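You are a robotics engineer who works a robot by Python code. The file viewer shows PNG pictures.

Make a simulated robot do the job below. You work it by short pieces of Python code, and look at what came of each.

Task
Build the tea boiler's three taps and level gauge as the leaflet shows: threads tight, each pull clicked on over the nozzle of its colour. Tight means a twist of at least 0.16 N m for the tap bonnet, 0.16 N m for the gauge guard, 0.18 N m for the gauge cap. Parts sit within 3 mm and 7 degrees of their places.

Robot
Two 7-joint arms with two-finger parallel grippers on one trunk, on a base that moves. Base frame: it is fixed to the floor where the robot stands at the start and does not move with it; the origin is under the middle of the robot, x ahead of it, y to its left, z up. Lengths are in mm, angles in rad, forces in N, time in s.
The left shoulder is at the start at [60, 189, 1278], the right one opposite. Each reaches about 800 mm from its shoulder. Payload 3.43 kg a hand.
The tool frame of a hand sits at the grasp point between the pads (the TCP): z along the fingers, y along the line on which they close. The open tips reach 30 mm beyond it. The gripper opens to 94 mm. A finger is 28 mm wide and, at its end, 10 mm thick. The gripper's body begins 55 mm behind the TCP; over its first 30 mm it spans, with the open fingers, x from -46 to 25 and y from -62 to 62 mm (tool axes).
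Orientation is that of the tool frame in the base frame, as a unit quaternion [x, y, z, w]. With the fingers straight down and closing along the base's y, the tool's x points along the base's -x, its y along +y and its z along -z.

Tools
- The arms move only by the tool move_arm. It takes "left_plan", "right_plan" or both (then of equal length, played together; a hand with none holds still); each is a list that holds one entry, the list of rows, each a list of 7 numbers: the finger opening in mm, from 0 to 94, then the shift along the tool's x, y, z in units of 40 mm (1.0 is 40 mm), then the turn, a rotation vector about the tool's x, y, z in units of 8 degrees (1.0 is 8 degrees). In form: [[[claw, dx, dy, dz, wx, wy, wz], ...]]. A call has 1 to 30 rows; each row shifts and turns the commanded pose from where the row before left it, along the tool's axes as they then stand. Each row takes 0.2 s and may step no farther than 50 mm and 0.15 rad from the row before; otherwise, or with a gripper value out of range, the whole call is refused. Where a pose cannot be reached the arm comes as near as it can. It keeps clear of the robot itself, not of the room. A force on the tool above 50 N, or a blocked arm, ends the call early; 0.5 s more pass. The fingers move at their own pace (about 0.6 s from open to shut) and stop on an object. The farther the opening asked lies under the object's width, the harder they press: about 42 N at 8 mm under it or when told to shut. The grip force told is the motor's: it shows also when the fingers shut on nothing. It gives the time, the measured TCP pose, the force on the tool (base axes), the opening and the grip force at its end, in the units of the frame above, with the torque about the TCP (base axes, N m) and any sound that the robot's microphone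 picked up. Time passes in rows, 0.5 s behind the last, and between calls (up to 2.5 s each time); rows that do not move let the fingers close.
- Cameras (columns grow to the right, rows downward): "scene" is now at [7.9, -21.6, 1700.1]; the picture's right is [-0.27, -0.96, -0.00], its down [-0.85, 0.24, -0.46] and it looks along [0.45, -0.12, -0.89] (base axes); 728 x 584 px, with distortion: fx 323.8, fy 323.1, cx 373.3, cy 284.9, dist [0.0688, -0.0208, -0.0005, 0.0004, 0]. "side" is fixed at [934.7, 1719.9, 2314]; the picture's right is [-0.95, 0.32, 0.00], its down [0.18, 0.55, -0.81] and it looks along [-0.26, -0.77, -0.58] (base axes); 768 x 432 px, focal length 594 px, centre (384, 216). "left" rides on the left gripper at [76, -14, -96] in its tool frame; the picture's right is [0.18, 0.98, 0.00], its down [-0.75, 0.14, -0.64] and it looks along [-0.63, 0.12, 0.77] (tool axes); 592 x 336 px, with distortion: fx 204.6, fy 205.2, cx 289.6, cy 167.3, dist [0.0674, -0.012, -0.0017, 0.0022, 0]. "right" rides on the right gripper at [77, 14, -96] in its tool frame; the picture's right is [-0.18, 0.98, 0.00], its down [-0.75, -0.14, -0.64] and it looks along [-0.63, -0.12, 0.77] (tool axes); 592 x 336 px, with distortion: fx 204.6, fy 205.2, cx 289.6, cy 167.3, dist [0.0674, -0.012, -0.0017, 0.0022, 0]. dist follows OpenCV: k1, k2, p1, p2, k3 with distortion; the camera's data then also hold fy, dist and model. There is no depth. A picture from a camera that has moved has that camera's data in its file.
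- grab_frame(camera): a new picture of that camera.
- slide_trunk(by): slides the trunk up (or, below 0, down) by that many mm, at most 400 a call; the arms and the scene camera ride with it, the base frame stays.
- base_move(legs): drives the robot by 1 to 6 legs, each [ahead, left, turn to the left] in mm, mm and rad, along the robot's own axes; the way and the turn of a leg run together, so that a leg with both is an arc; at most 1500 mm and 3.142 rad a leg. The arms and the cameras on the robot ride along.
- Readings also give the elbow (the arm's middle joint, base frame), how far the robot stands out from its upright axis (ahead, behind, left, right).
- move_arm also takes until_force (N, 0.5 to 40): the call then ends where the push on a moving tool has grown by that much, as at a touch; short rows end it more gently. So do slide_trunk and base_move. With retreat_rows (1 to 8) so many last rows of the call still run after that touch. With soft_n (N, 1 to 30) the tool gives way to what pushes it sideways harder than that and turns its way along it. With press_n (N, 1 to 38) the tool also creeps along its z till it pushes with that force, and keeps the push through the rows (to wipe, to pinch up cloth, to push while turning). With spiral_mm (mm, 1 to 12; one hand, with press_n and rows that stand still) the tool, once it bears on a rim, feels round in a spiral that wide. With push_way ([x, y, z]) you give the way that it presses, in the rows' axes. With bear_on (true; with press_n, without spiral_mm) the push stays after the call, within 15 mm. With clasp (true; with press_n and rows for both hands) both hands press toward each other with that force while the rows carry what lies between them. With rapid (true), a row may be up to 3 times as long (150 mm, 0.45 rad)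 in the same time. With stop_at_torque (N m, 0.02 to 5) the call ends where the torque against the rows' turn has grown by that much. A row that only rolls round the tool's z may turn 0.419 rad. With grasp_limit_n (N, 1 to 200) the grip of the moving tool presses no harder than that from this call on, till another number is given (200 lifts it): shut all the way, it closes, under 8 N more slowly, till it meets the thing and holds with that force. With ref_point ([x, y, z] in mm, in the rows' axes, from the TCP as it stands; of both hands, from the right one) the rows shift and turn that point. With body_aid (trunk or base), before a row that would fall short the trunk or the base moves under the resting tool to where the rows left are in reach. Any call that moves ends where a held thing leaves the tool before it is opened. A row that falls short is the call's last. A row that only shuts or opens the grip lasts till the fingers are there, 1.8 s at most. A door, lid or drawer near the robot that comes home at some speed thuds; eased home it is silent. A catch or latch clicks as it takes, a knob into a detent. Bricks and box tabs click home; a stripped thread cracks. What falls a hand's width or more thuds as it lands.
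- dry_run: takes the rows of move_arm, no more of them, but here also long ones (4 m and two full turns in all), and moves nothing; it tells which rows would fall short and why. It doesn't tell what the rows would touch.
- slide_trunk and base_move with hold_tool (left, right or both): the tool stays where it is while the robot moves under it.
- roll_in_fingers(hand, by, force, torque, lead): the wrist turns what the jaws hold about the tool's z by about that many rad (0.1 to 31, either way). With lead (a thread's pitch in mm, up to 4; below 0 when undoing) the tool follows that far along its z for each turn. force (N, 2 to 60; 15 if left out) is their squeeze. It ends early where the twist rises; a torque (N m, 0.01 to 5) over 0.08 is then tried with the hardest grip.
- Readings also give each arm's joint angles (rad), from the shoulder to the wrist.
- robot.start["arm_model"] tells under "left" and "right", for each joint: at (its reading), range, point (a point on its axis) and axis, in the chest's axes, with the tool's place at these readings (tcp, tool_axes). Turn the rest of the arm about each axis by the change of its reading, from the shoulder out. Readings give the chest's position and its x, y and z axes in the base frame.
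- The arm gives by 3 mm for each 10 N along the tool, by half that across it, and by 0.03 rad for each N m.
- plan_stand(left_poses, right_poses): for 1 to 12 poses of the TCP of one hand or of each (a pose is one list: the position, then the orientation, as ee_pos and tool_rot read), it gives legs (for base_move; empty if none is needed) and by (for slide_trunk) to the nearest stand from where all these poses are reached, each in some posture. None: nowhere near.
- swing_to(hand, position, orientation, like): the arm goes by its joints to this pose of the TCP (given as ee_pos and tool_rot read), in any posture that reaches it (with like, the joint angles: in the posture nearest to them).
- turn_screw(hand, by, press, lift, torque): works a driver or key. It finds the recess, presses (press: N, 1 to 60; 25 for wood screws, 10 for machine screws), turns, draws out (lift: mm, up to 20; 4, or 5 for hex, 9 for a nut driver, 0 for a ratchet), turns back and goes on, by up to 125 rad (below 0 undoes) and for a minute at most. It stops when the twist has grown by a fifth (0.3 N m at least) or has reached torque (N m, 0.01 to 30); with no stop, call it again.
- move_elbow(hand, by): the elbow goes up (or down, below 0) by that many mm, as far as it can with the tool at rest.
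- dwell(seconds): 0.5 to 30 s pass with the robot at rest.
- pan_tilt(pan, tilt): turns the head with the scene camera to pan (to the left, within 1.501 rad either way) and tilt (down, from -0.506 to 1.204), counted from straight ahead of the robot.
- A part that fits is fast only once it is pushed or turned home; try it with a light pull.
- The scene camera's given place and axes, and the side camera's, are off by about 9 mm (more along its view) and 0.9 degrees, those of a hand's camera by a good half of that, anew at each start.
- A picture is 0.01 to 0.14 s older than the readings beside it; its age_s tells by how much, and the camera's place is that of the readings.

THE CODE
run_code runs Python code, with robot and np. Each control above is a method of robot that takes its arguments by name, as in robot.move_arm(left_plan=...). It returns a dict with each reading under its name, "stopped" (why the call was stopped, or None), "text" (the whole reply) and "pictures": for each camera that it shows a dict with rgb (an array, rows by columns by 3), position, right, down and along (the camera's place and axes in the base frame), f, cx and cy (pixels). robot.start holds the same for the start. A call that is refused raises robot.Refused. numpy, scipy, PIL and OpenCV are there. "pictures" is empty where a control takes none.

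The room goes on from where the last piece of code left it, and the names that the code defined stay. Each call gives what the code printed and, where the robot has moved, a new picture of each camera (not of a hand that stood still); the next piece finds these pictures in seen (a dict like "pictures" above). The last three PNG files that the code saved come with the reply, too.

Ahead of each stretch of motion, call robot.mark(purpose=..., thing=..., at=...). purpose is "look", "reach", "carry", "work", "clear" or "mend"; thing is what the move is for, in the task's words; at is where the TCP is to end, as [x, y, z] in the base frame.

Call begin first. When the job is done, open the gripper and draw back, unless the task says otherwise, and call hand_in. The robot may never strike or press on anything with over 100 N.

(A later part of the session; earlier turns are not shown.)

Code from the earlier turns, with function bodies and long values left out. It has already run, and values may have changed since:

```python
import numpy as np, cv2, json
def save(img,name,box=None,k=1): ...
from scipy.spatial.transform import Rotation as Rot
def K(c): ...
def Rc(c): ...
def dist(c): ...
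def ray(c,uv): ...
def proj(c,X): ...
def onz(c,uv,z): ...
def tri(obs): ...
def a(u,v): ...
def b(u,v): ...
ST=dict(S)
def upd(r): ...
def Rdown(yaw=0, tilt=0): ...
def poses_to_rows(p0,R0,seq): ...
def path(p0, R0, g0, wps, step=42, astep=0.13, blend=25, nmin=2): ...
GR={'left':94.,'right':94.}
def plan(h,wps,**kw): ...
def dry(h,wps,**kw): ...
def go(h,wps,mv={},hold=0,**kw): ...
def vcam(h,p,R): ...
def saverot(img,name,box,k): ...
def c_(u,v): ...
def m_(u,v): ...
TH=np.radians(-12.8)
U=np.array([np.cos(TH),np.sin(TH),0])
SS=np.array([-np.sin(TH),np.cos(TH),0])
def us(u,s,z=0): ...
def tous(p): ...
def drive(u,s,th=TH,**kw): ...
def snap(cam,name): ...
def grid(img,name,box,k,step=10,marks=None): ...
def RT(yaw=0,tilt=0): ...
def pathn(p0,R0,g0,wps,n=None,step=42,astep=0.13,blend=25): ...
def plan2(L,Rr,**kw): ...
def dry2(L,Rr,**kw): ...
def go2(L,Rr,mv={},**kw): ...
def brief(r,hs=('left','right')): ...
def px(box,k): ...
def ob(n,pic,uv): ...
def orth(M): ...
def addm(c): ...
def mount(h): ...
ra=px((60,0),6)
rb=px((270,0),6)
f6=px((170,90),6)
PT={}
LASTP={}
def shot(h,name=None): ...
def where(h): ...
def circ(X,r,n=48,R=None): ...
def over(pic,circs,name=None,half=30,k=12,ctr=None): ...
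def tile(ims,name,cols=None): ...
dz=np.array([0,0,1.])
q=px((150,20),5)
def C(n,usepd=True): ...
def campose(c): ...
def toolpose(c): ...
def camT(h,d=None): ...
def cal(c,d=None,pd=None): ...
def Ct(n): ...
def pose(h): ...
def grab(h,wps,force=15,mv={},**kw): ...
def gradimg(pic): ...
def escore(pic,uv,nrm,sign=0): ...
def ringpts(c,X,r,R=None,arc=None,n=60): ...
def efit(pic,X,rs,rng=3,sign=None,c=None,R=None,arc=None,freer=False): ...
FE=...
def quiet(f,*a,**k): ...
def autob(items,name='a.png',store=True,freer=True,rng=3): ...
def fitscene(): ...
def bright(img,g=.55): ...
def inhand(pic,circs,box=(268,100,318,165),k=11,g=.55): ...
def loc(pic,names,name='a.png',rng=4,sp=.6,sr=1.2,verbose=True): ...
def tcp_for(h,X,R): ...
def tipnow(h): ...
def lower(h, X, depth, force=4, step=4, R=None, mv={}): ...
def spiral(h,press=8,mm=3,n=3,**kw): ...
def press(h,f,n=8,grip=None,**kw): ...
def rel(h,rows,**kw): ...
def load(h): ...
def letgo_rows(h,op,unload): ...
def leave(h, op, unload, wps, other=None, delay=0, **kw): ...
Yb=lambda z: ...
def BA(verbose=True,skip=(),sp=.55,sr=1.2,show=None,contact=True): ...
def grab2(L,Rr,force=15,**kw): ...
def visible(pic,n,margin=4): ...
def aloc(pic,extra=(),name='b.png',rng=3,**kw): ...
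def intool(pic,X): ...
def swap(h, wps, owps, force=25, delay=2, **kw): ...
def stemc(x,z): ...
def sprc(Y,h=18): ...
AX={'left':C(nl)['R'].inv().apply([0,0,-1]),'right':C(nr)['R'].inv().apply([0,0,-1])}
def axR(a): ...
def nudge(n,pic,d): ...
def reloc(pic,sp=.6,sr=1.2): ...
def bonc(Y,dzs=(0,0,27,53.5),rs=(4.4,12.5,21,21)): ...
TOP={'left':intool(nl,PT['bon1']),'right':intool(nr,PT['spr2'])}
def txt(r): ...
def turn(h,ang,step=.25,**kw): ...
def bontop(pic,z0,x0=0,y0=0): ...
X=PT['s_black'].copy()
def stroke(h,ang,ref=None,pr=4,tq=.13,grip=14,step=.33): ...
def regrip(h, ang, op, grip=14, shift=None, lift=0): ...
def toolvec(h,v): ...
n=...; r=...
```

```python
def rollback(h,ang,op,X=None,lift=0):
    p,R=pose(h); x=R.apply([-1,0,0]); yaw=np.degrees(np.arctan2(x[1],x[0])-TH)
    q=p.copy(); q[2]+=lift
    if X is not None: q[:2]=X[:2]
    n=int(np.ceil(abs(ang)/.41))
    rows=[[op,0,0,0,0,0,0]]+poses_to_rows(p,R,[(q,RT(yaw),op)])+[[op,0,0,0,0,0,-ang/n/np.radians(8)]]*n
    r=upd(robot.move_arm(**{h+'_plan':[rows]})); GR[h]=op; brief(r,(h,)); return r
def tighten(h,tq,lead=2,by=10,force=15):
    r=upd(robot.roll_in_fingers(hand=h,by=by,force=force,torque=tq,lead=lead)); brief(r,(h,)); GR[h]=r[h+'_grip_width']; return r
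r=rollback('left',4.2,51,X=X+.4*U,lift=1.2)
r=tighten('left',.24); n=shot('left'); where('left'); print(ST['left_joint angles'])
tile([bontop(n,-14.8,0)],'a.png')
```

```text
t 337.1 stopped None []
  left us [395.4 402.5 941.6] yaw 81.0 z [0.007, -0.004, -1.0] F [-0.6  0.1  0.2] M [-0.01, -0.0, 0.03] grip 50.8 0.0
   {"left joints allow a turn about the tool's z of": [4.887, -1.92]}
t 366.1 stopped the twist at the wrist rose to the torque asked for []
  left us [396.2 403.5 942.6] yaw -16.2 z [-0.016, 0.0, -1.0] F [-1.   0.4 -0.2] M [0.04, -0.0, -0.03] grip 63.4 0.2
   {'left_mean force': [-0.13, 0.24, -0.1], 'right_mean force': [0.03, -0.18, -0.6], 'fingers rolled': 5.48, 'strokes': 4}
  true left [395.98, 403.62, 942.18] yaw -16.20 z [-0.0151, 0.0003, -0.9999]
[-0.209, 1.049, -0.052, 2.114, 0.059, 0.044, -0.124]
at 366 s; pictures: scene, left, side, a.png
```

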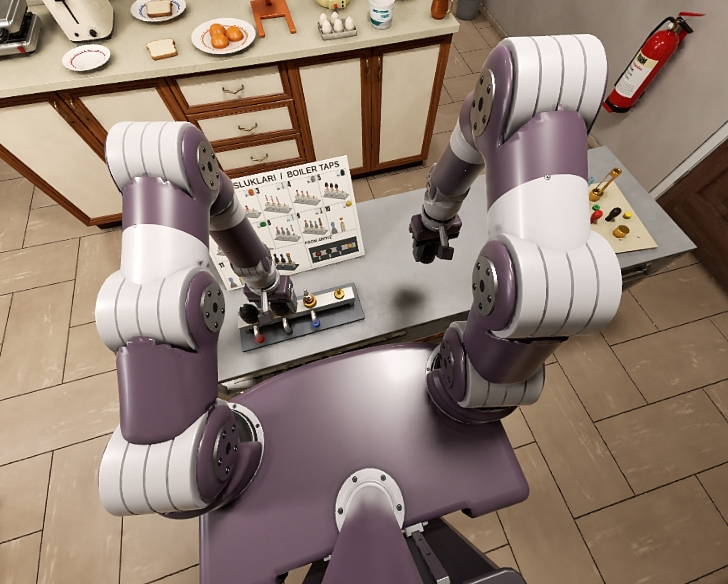

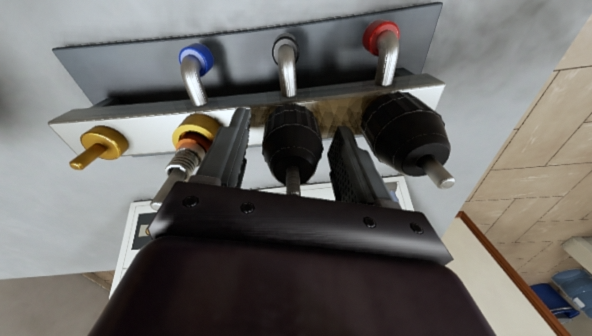

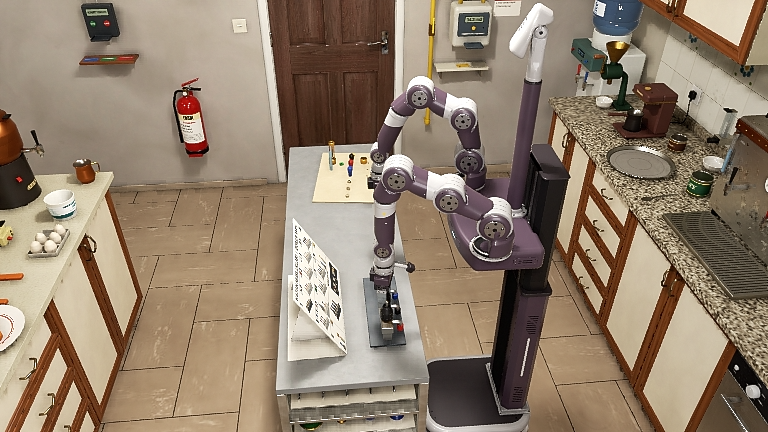

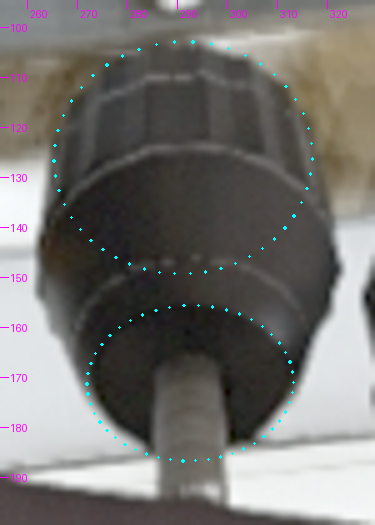

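```python
p=tous(pose('left')[0]); X=PT['s_blue'].copy(); X[:2]=(PT['s_blue'][:2]+PT['t_blue'][:2])/2
L=[(us(p[0],p[1],1030),RT(-12),62),(us(390,480,1060),RT(),55),(us(390,610,1070),RT(),44)]
Rr=[(us(392,230,1050),RT(),0),(tcp_for('right',X+85*dz,RT()),RT(),0),(tcp_for('right',X+72*dz,RT()),RT(),0)]
robot.mark(purpose='carry',thing='bonnet to the blue tap',at=tcp_for('right',X-7*dz,RT()).round().tolist())
r=go2(L,Rr,step=32,blend=15); nl=shot('left'); nr=shot('right'); print(nl,nr)
loc(nr,['g_disc'],name='b.png',rng=2); print('tip - target',tous(tipnow('right')-X))
tile([over(nr,[(PT[k],3.75)],half=12,k=14) for k in('t_red','t_black')]+[over(nr,[(PT['s_blue'],16.9),(PT['s_blue']-16*dz,16.9)],half=24,k=7)],'a.png')
```

```text
t 369.4 stopped None []
  left us [ 389.7  611.1 1068.1] yaw -0.1 z [0.0, 0.0, -1.0] F [-0.2  0.5 -0.2] M [0.03, -0.04, -0.02] grip 44.2 0.0
  right us [ 397.2  330.3 1023.4] yaw -0.2 z [0.0, -0.002, -1.0] F [ 0.4 -0.  -1.1] M [0.01, -0.01, 0.0] grip 41.6 15.0
   {"left joints allow a turn about the tool's z of": [2.618, -3.316], "right joints allow a turn about the tool's z of": [2.269, -3.491]}
L70 R58
R58 g_disc shift [-0.25, -0.78] r [12.68]
loc R58 pd [0.6 0.  0.2] [-0.1 -0.3  0.2] res [0.03, 0.15] tcp [398.24, 330.34, 1023.64] z [0.0003, -0.0025, -1.0]
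tip - target [ 1.3  0.9 70.4]
at 369 s; pictures: scene, right, left, side, b.png, a.png
```

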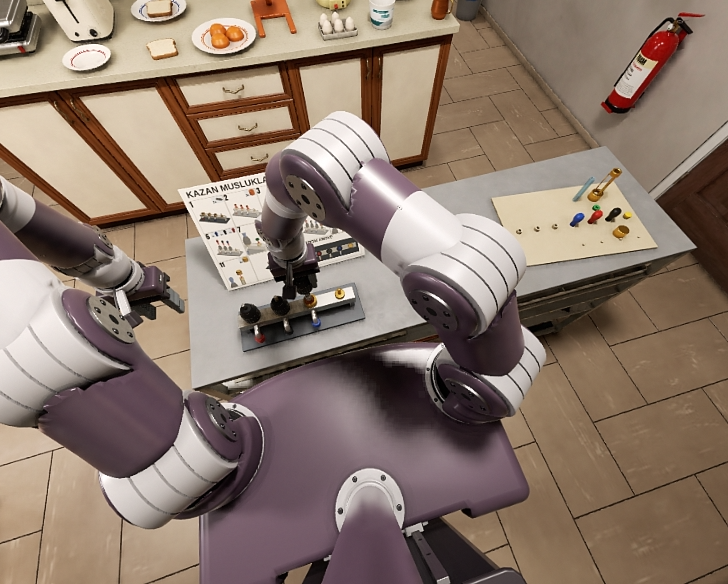

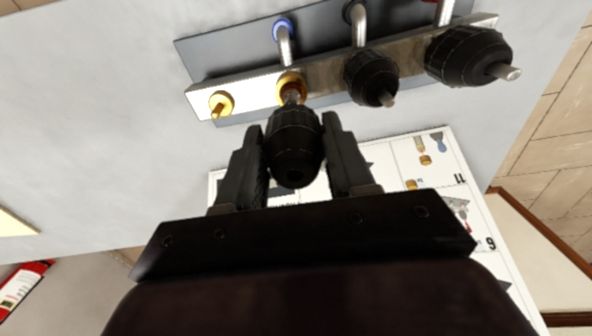

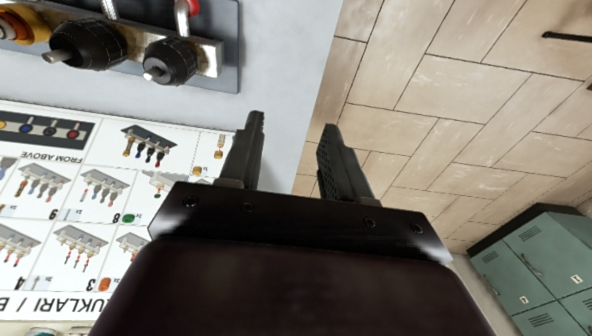

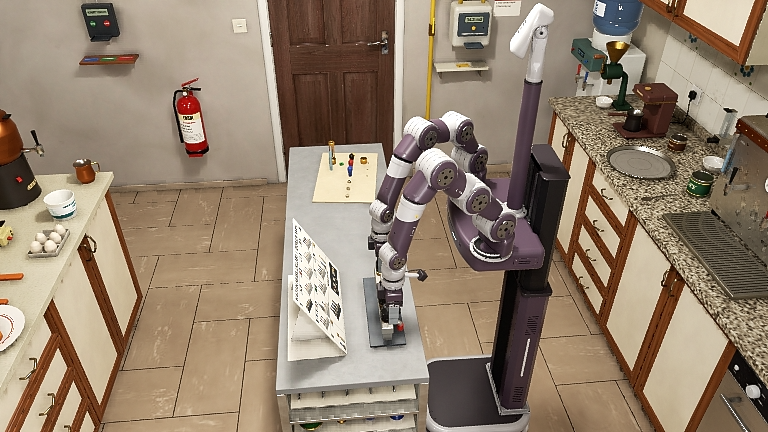

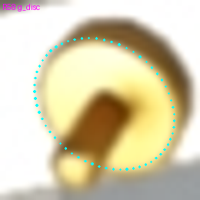

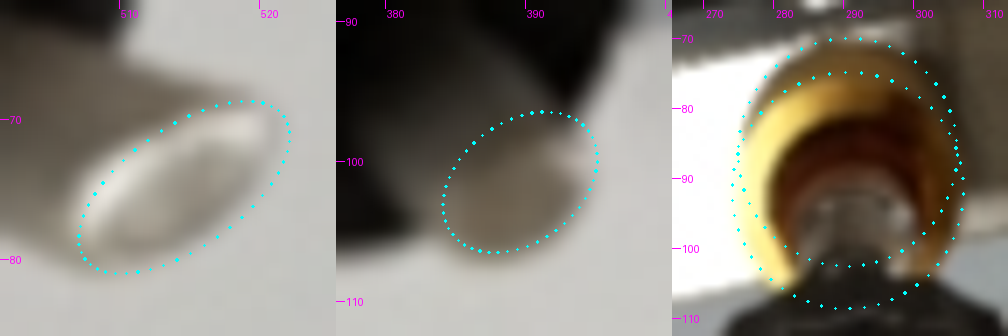

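```python
nudge('t_red','R58',(-.8,-.1)); nudge('t_black','R58',(-.3,.6)); nudge('s_blue','R58',(0,.4)); reloc('R58',sp=1.); print(tous(tipnow('right')-X))
r=lower('right',X,11,force=7,step=5)
n=LASTP['right']
tile([bontop(n,-14.9,.9)],'a.png')
```

```text
[ 1.1  1.  70.6]
t 373.6 stopped stopped in row 18 (right hand): the force on the tool changed by as much as was asked; the commanded pose now lies on the row's line, as far along as the tool got []
  right us [395.6 328.6 948.9] yaw 0.1 z [-0.002, -0.0, -1.0] F [ 1.5 -1.3 -0.7] M [-0.07, 0.01, -0.02] grip 41.3 14.4
   {"right joints allow a turn about the tool's z of": [2.269, -3.491], 'stopped in row 18 (right hand)': "the force on the tool changed by as much as was asked; the commanded pose now lies on the row's line, as far along as the tool got"}
R59 tip - target [-1.2 -1.  -4.1]
at 374 s; pictures: scene, right, side, a.png
```

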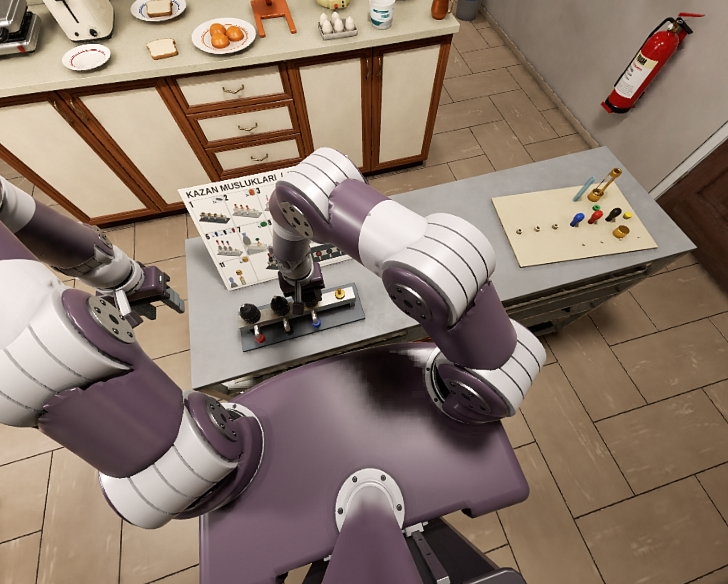

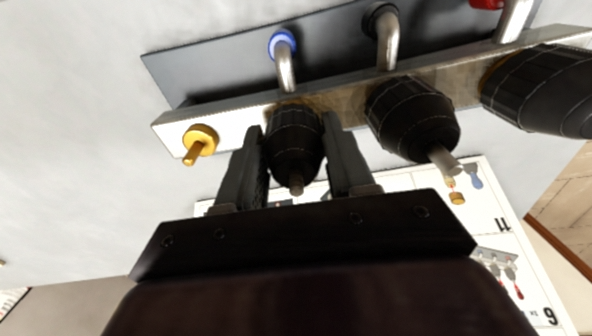

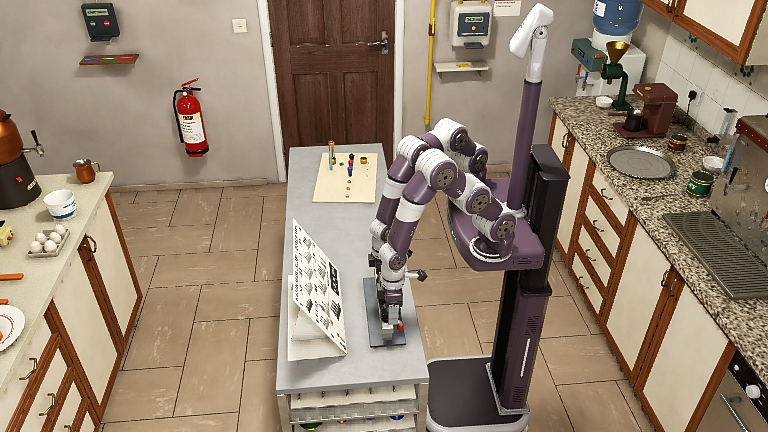

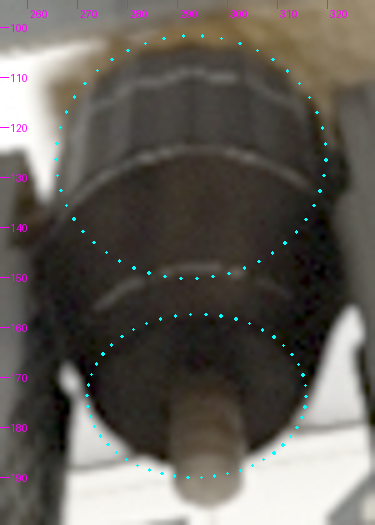

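```python
robot.mark(purpose='work',thing='bonnet on the blue tap',at=tcp_for('right',X-12*dz,RT()).round().tolist())
def recentre(h,X,ang,op,grip=14,lift=.8):
    p,R=pose(h); x=R.apply([-1,0,0]); yaw=np.degrees(np.arctan2(x[1],x[0])-TH)
    q=p.copy(); q[2]+=lift
    F=np.array(ST[h+'_wrist_force']); cmd=p-np.r_[F[:2]*.15,0]
    q[:2]=p[:2]+.6*(X[:2]-cmd[:2])
    n=int(np.ceil(abs(ang)/.41)); Rn=Rot.from_rotvec((RT(yaw)*R.inv()).as_rotvec()*.6)*R
    rows=[[op,0,0,0,0,0,0]]+poses_to_rows(p,R,[(q,Rn,op)])+[[op,0,0,0,0,0,-ang/n/np.radians(8)]]*n+[[op,0,0,0,0,0,0],[0,0,0,0,0,0,0]]
    r=upd(robot.move_arm(**{h+'_plan':[rows]},grasp_limit_n=grip)); GR[h]=0.; brief(r,(h,)); return r
r=stroke('right',2.1,ref=[.9,0,0]); where('right'); tot=2.1
for a_ in (5.3,5.3,3.6):
    if r['stopped'] is not None: break
    r=recentre('right',X,5.3,51); r=stroke('right',a_); tot+=a_; where('right')
print('turned',tot,r['stopped'])
if r['stopped'] is None:
    r=tighten('right',.24); n=shot('right'); where('right'); print(ST['right_joint angles'])
    tile([bontop(n,-14.9,0)],'a.png')
```

```text
t 375.5 stopped None []
  right us [396.6 328.3 947.8] yaw -120.2 z [0.002, 0.001, -1.0] F [2.6 0.1 4.7] M [0.0, 0.0, 0.04] grip 41.3 13.6
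   {"right joints allow a turn about the tool's z of": [0.175, -5.585]}
  true right [396.93, 328.34, 947.49] yaw -120.21 z [0.0017, 0.0015, -1.0]
t 380.1 stopped None []
  right us [395.6 328.3 946.4] yaw 183.6 z [-0.001, -0.006, -1.0] F [ 0.4 -2.7 -0.1] M [0.0, -0.05, 0.02] grip 42.3 10.2
   {'left_mean force': [-0.02, 0.1, 0.13], 'right_mean force': [0.23, -0.62, 0.2], "right joints allow a turn about the tool's z of": [5.585, -0.349]}
t 384.0 stopped None []
  right us [396.3 327.8 944.6] yaw -120.4 z [-0.001, -0.006, -1.0] F [ 1.8 -4.6  5.8] M [0.01, -0.06, 0.07] grip 42.4 11.7
   {"right joints allow a turn about the tool's z of": [0.175, -5.585]}
  true right [395.87, 328.38, 944.59] yaw -120.42 z [-0.0009, -0.0059, -1.0]
t 388.6 stopped None []
  right us [395.6 328.  944.2] yaw 183.5 z [-0.004, -0.003, -1.0] F [ 0.8 -3.5 -0.5] M [0.06, -0.01, -0.02] grip 42.3 12.2
   {'left_mean force': [-0.17, 0.23, 0.03], 'right_mean force': [-0.31, -1.22, 0.14], "right joints allow a turn about the tool's z of": [5.585, -0.349]}
t 392.5 stopped None []
  right us [395.6 328.7 942.2] yaw -120.3 z [-0.002, -0.004, -1.0] F [ 2.9 -4.8  2. ] M [-0.05, -0.07, 0.08] grip 41.9 11.8
   {"right joints allow a turn about the tool's z of": [0.175, -5.585]}
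  true right [396.07, 328.28, 941.89] yaw -120.25 z [-0.0013, -0.0035, -1.0]
t 397.0 stopped None []
  right us [395.6 328.7 941.2] yaw 183.7 z [-0.005, 0.003, -1.0] F [ 0.9 -3.2 -0.6] M [0.02, -0.05, -0.01] grip 42.5 11.3
   {'left_mean force': [0.02, 0.17, 0.11], 'right_mean force': [-0.16, -1.12, -0.08], "right joints allow a turn about the tool's z of": [5.585, -0.349]}
t 399.9 stopped None []
  right us [397.3 327.6 938.8] yaw -22.8 z [0.002, -0.002, -1.0] F [ 3.9 -7.6  1.6] M [-0.02, -0.08, -0.02] grip 42.1 12.6
   {"right joints allow a turn about the tool's z of": [1.92, -4.014]}
  true right [396.83, 327.88, 939.9] yaw -22.87 z [0.0023, -0.0021, -1.0]
turned 16.3 None
t 423.9 stopped the twist at the wrist rose to the torque asked for []
  right us [396.9 328.  938.7] yaw 56.6 z [0.0, 0.0, -1.0] F [0.8 0.6 1.3] M [-0.01, 0.02, 0.0] grip 64.3 0.1
   {'left_mean force': [0.19, -0.09, 0.15], 'right_mean force': [0.19, -0.04, -0.22], 'fingers rolled': 2.513, 'strokes': 4}
  true right [396.85, 328.63, 939.43] yaw 56.58 z [-0.0003, -0.0003, -1.0]
[-0.621, 0.757, 0.653, 1.37, -0.002, 0.36, -0.372]
at 424 s; pictures: scene, right, side, a.png
```

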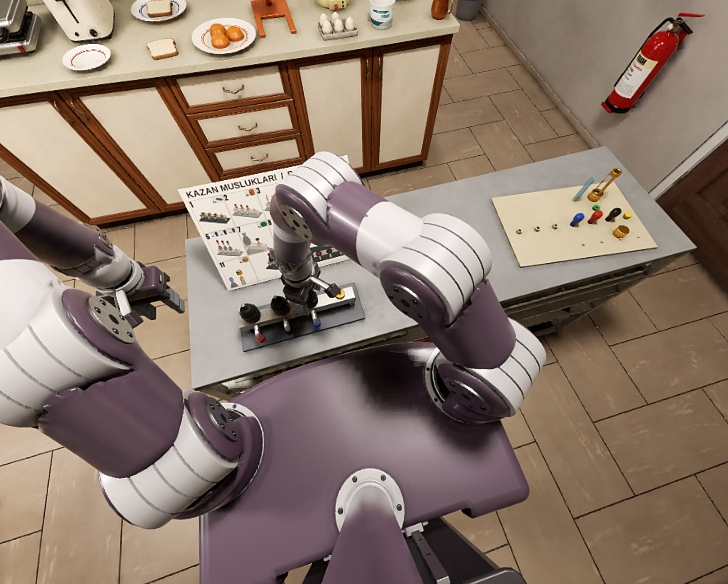

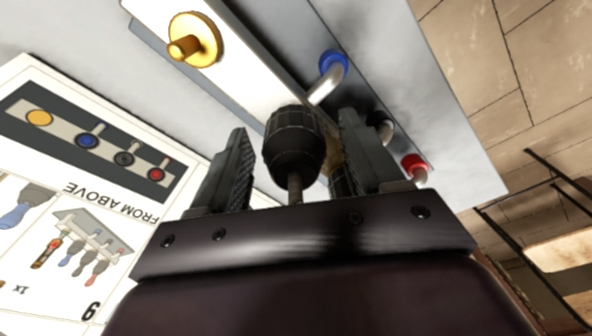

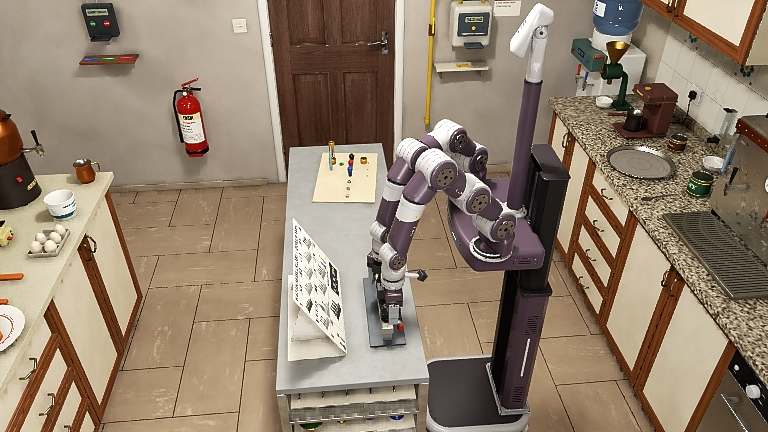

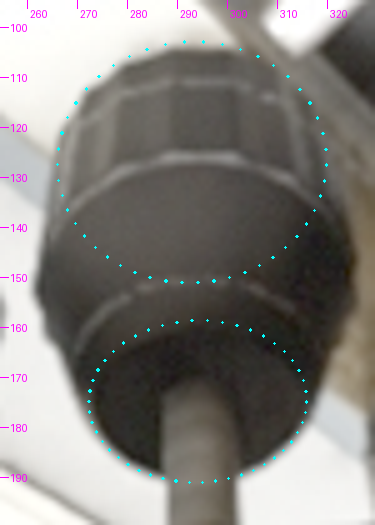

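```python
p=tous(pose('right')[0])
Rr=[(us(p[0],p[1],1025),RT(45),62),(us(400,200,1060),RT(),44),(us(400,130,1060),RT(),44)]
robot.mark(purpose='clear',thing='bonnet on the blue tap',at=Rr[-1][0].round().tolist())
r=go('right',Rr,blend=15); nr=shot('right'); nl=shot('left'); print(nl,nr)
PT['p_blue']=tri([(C('R11'),q(513,291)),(C('R3'),f6(1370,128)),(C('R4'),rb(125,583))])[0]
PT['p_red']=tri([(C('R3'),f6(1100,143)),(C('R4'),ra(1060,613))])[0]
PT['p_black']=tri([(C('R3'),f6(848,166)),(C('R4'),ra(742,633))])[0]
for k in('blue','red','black'): print(k,tous(PT['p_'+k])); FE['p_'+k]=([7.6],[0])
def pullc(Y): return [(Y,7.6),(Y-10*dz,11.5),(Y-48*dz,7)]
tile([over(k,pullc(PT[p_]),half=h_,k=200/h_) for k,p_,h_ in(('R11','p_blue',30),('R38','p_blue',45),('R38','p_red',35),('R12','p_red',48),('R33','p_black',48),('R21','p_black',48),('L27','p_blue',48),('L52','p_blue',42))],'a.png',4)
```

```text
t 426.7 stopped None []
  right us [ 399.9  131.  1059.9] yaw -0.2 z [0.002, 0.004, -1.0] F [-0.6 -0.4  0.1] M [0.01, -0.02, -0.02] grip 45.9 0.1
   {"right joints allow a turn about the tool's z of": [2.793, -2.967]}
L71 R61
blue [ 473.5 -544.4  880. ]
red [ 467.8 -603.9  876.9]
black [ 462.4 -663.3  874.4]
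at 427 s; pictures: scene, right, side, a.png
```

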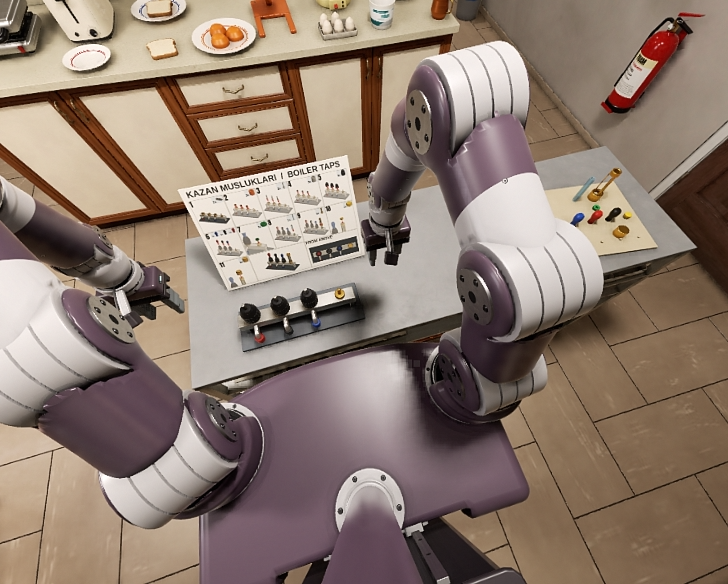

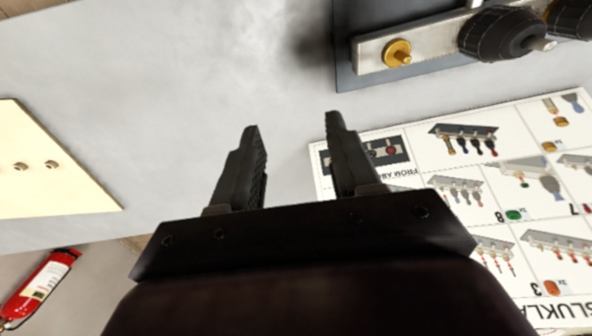

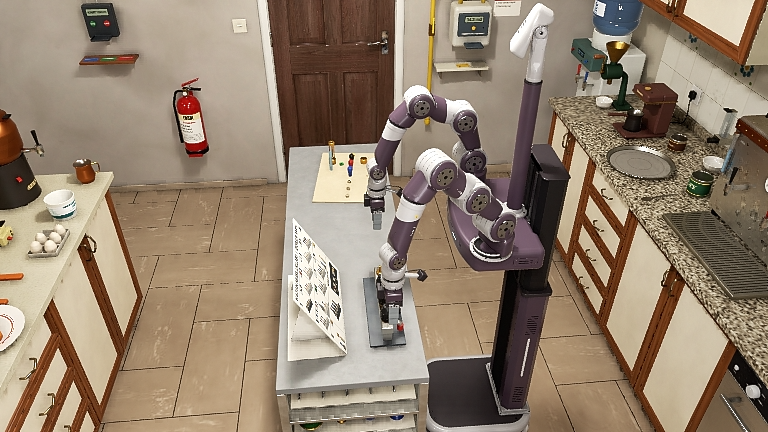

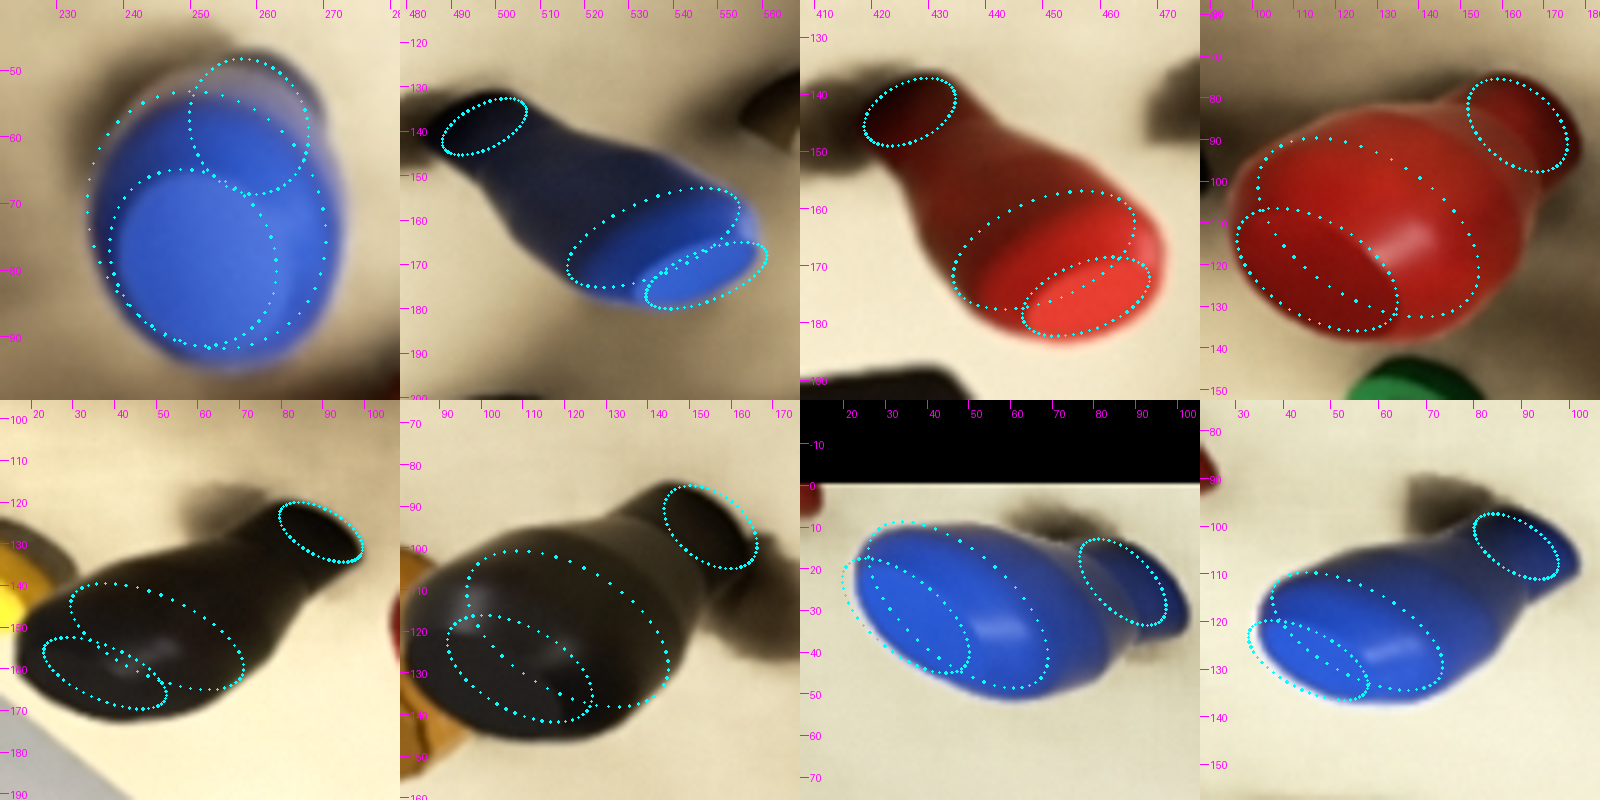

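```python
rowd=(tous(PT['yellow'])-tous(PT['stem3']))[:2]/6; r0=tous(PT['stem3'])[:2]
for k,i in(('blue',3),('red',4),('black',5)): PT['p_'+k]=us(*(r0+i*rowd),878.5); print(k,tous(PT['p_'+k]))
PROF=[(0,7.6),(3,10.5),(7,12),(14,12.2),(22,11.2),(30,8.7),(36,7.5),(51,7.8)]
def sil(c,top,ax=np.array([0,0,-1.]),prof=PROF,k=4):
    d=np.array(prof,float); ds=np.linspace(d[0,0],d[-1,0],40); rs=np.interp(ds,d[:,0],d[:,1]); R=axR(ax)
    uv=[proj(c,circ(np.array(top)+ax*a,b_,40,R)) for a,b_ in zip(ds,rs)]; al=np.concatenate(uv); o=al.min(0)-3; S_=8
    m=np.zeros((int((al[:,1].max()-o[1]+3)*S_),int((al[:,0].max()-o[0]+3)*S_)),np.uint8)
    for i in range(len(uv)-1): cv2.fillConvexPoly(m,cv2.convexHull(np.round((np.r_[uv[i],uv[i+1]]-o)*S_).astype(np.int32)),1)
    cn=max(cv2.findContours(m,cv2.RETR_EXTERNAL,cv2.CHAIN_APPROX_NONE)[0],key=len)[::12,0]
    return np.r_[cn/S_+o,uv[0]]
def oversil(pic,top,half=40,k=5,c=None,g=.7,**kw):
    c=C(pic) if c is None else c; m=sil(c,top,**kw); x,y=((m.max(0)+m.min(0))/2).astype(int); return grid(bright(c['rgb'],g),None,(x-half,y-half,x+half,y+half),k,10,[m])
tb=PT['p_black'].copy(); tb[2]=881; tr_=PT['p_red'].copy(); tr_[2]=881
robot.mark(purpose='reach',thing='black pull',at=tb.round().tolist())
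r=drive(12,-530)
r=grab('right',[(tb+80*dz,RT(),44),(tb,RT(),44)],force=30,step=30,blend=20); nr=shot('right'); print(nr)
aloc(nr,name='b.png'); TOP['right']=intool(nr,PT['p_black']); print(TOP['right'])
tile([oversil(k,PT[p_],half=h_,k=190/h_) for k,p_,h_ in(('R11','p_blue',30),('R12','p_red',48),('R21','p_black',50),(nr,'p_black',42))],'a.png')
```

```text
blue [ 474.7 -543.8  878.5]
red [ 468.2 -603.5  878.5]
black [ 461.6 -663.2  878.5]
t 431.2 stopped None []
  left us [ 390.  -204.6 1068.2] yaw 0.4 z [0.0, -0.002, -1.0] F [-1.4  1.   0.5] M [-0.01, -0.04, 0.0] grip 44.2 0.0
  right us [ 404.  -684.2 1061.8] yaw 0.3 z [0.004, 0.0, -1.0] F [ 0.4  1.  -0.2] M [-0.01, -0.0, 0.01] grip 44.5 0.1
base [  13.5 -531.     0. ] -12.719663051904275
t 434.1 stopped None []
  right us [ 460.5 -665.5  879.9] yaw -0.1 z [0.0, -0.002, -1.0] F [ 0.3 -0.1 -0.4] M [0.05, 0.01, -0.03] grip 23.8 24.2
   {'left_mean force': [-0.14, -0.08, -0.13], 'right_mean force': [-0.08, 0.11, 0.17], "right joints allow a turn about the tool's z of": [2.793, -3.142]}
R62
R62 yellow shift [-0.77, -0.08] r [10.12]
loc R62 pd [ 0.2  0.4 -0.1] [ 0.1 -0.   0. ] res [0.09, 0.01] tcp [460.36, -664.98, 880.19] z [-0.0002, -0.0013, -1.0]
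[-1.3  1.8  1.7]
at 434 s; pictures: scene, right, left, side, b.png, a.png
```

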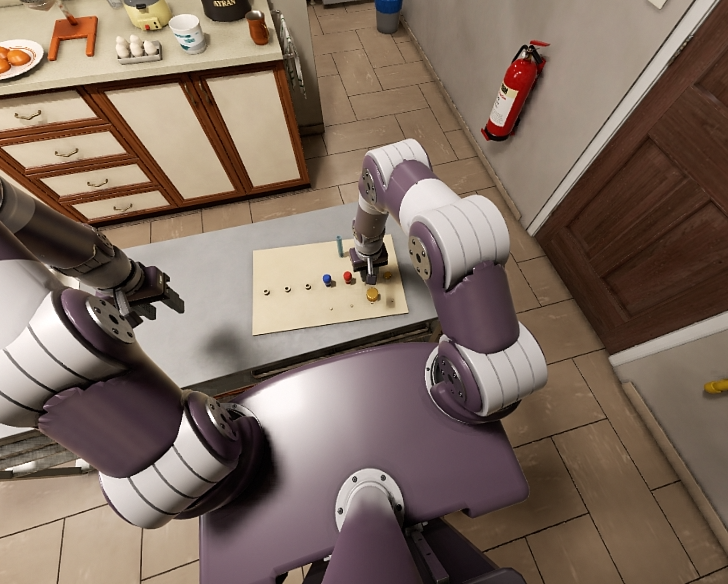

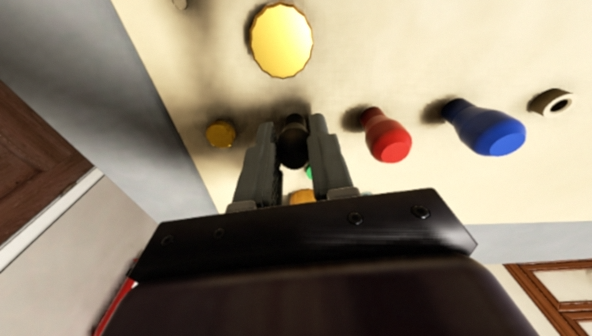

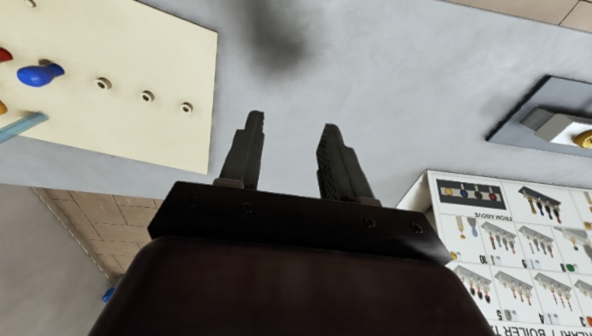

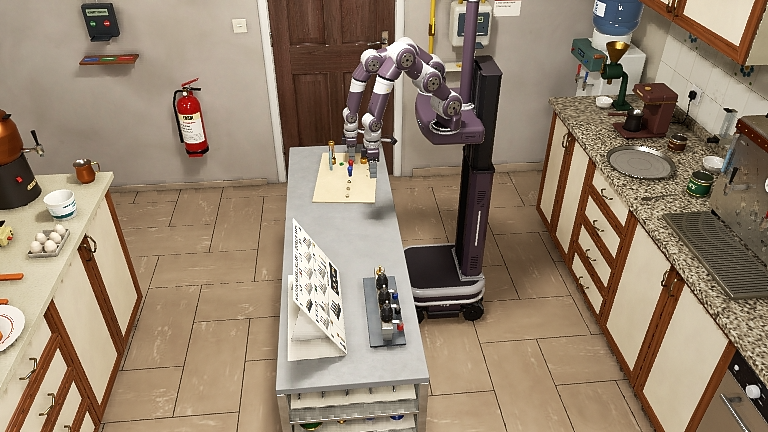

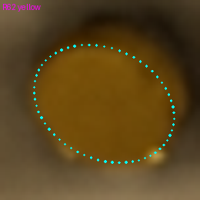

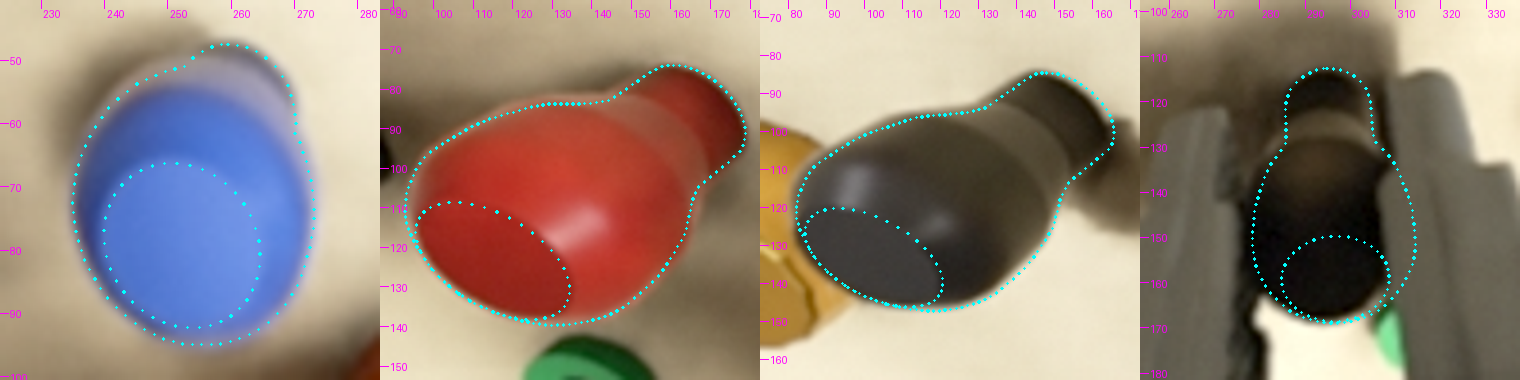

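```python
pr=tous(pose('right')[0])
Rr=[(us(pr[0],pr[1]+1,965),RT(),0),(us(410,-730,1050),RT(),0),(us(385,-830,1085),RT(),0)]
L=[(us(420,-330,1040),RT(),44),(us(460,-540,975),RT(),44),(tr_+50*dz,RT(),44)]
d=dry2(L,Rr)
robot.mark(purpose='reach',thing='red pull',at=tr_.round().tolist())
r=go2(L,Rr,step=35,blend=20); nl=shot('left'); nr=shot('right'); print(nl,nr)
aloc(nl,name='b.png')
Z3=np.array([0,0,1.])
tile([oversil(nl,PT['p_red'],half=30,k=8),oversil(nr,[-1.3,0,1.7],half=35,k=7,c=Ct(nr),g=.5,ax=Z3)],'a.png')
```

```text
12 every row is in reach
t 438.3 stopped None []
  left us [ 467.9 -602.7  930. ] yaw -0.1 z [-0.0, 0.002, -1.0] F [-0.5 -0.1  0.1] M [0.01, 0.04, -0.03] grip 44.2 0.1
  right us [ 385.2 -829.8 1083.5] yaw 0.1 z [0.0, -0.002, -1.0] F [ 0.  -0.5  0. ] M [-0.01, 0.01, -0.04] grip 23.8 25.3
   {"left joints allow a turn about the tool's z of": [3.491, -2.443], "right joints allow a turn about the tool's z of": [3.316, -2.618]}
L72 R63
L72 yellow shift [0.98, 0.66] r [10.03]
loc L72 pd [-0.4 -0.5  0.1] [-0.2  0.1 -0.1] res [-0.08, -0.05] tcp [467.73, -604.06, 931.14] z [0.0002, 0.0014, -1.0]
at 438 s; pictures: scene, right, left, side, b.png, a.png
```

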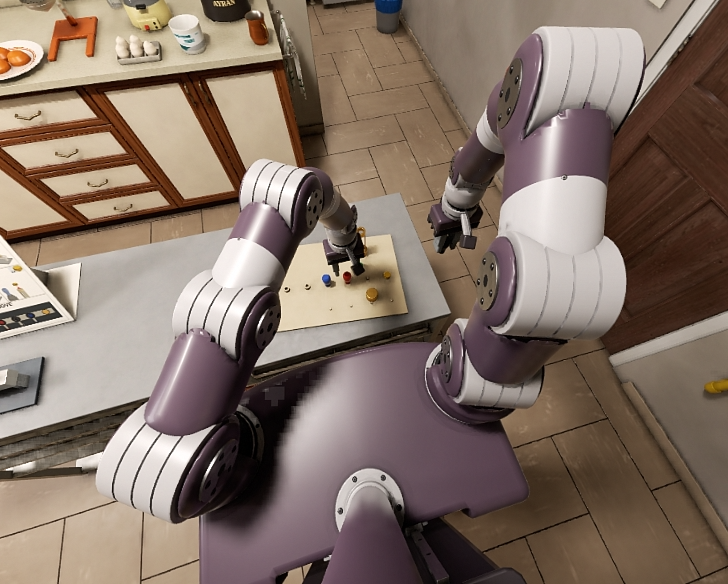

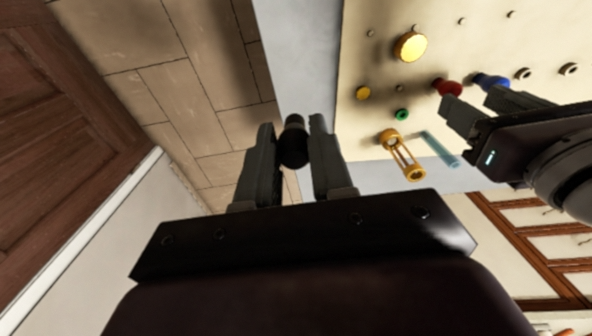

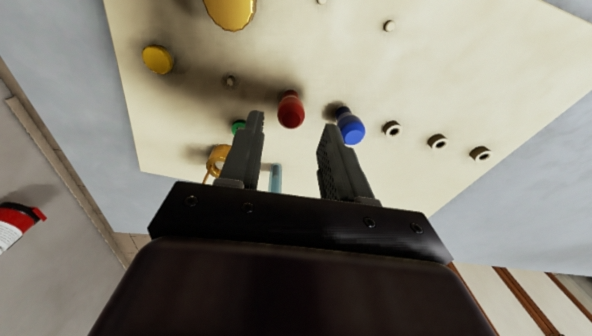

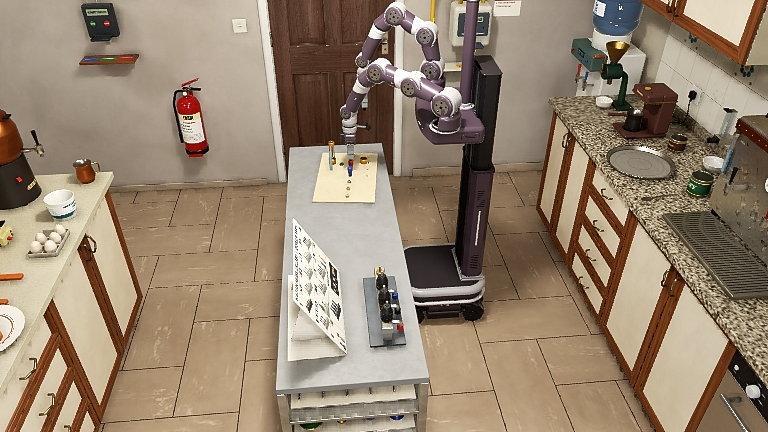

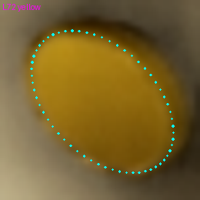

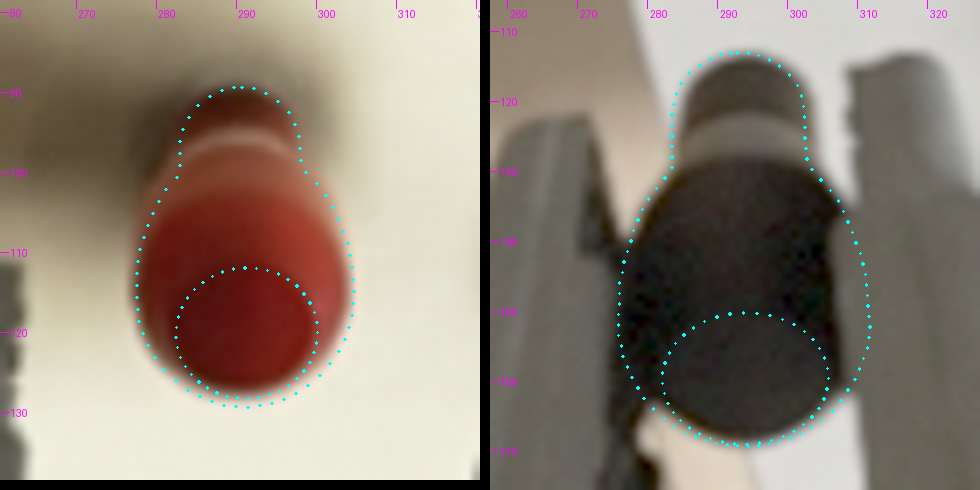

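```python
r=grab('left',[(tr_-.2*U,RT(),44)],force=30,step=20); nl=shot('left'); aloc(nl,name=None); TOP['left']=intool(nl,PT['p_red']); print(TOP['left'])
pl=tous(pose('left')[0])
robot.mark(purpose='carry',thing='red and black pulls',at=tcp_for('left',PT['t_red'],RT()).round().tolist())
r=go('left',[(us(pl[0],pl[1],965),RT(),0),(us(420,-480,1055),RT(),0),(us(385,-365,1075),RT(),0)],blend=20)
r=drive(5,290); nl=shot('left'); nr=shot('right'); print(nl,nr)
loc(nl,['g_disc'],name=None,rng=2) if visible(nl,'g_disc') else None
T=TOP['left']; AX['right']=np.array([-.004,.027,1.]); AX['right']/=np.linalg.norm(AX['right'])
tile([oversil(nl,[T[0],0,T[2]],half=35,k=7,c=Ct(nl),g=.6,ax=Z3),oversil(nr,[-1.3,-.37,1.7],half=35,k=7,c=Ct(nr),g=.5,ax=AX['right'])]+[over(nl,[(PT[k],3.75)],half=12,k=14) for k in('t_red','t_black')],'a.png')
```

```text
t 440.8 stopped None []
  left us [ 469.2 -603.7  881.8] yaw -0.1 z [0.002, 0.004, -1.0] F [ 0.1 -0.9 -0.4] M [-0.07, -0.01, 0.05] grip 23.8 25.3
   {'left_mean force': [0.14, -0.29, -0.13], 'right_mean force': [-0.18, -0.05, -0.31], "left joints allow a turn about the tool's z of": [3.491, -2.443]}
loc L73 pd [-0.2  0.3 -0.3] [ 0.2  0.  -0.1] res [0.06, -0.05] tcp [468.47, -602.7, 880.91] z [0.0019, 0.0035, -1.0]
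[ 0.3 -0.8  2.4]
t 443.4 stopped None []
  left us [ 384.4 -363.8 1077. ] yaw 0.1 z [-0.001, -0.006, -1.0] F [-0.2 -0.1  0. ] M [-0.03, 0.01, -0.04] grip 23.8 25.3
   {"left joints allow a turn about the tool's z of": [2.967, -2.967]}
t 448.0 stopped None []
  left us [ 377.1  459.2 1074.6] yaw -0.2 z [0.001, -0.006, -1.0] F [-0.7  0.3 -0.7] M [-0.01, -0.0, 0.02] grip 23.8 25.5
  right us [ 376.7   -5.7 1085. ] yaw -0.2 z [0.0, -0.002, -1.0] F [-0.7  0.2 -0.5] M [0.02, 0.0, -0.01] grip 24.0 25.0
base [  6.5 292.7   0. ] -13.006141949469688
L74 R64
loc L74 pd [0.2 0.1 0. ] [ 0.  -0.2  0.2] res [0.01, 0.06] tcp [377.76, 459.49, 1075.68] z [0.0011, -0.0061, -1.0]
at 448 s; pictures: scene, right, left, side, a.png
```

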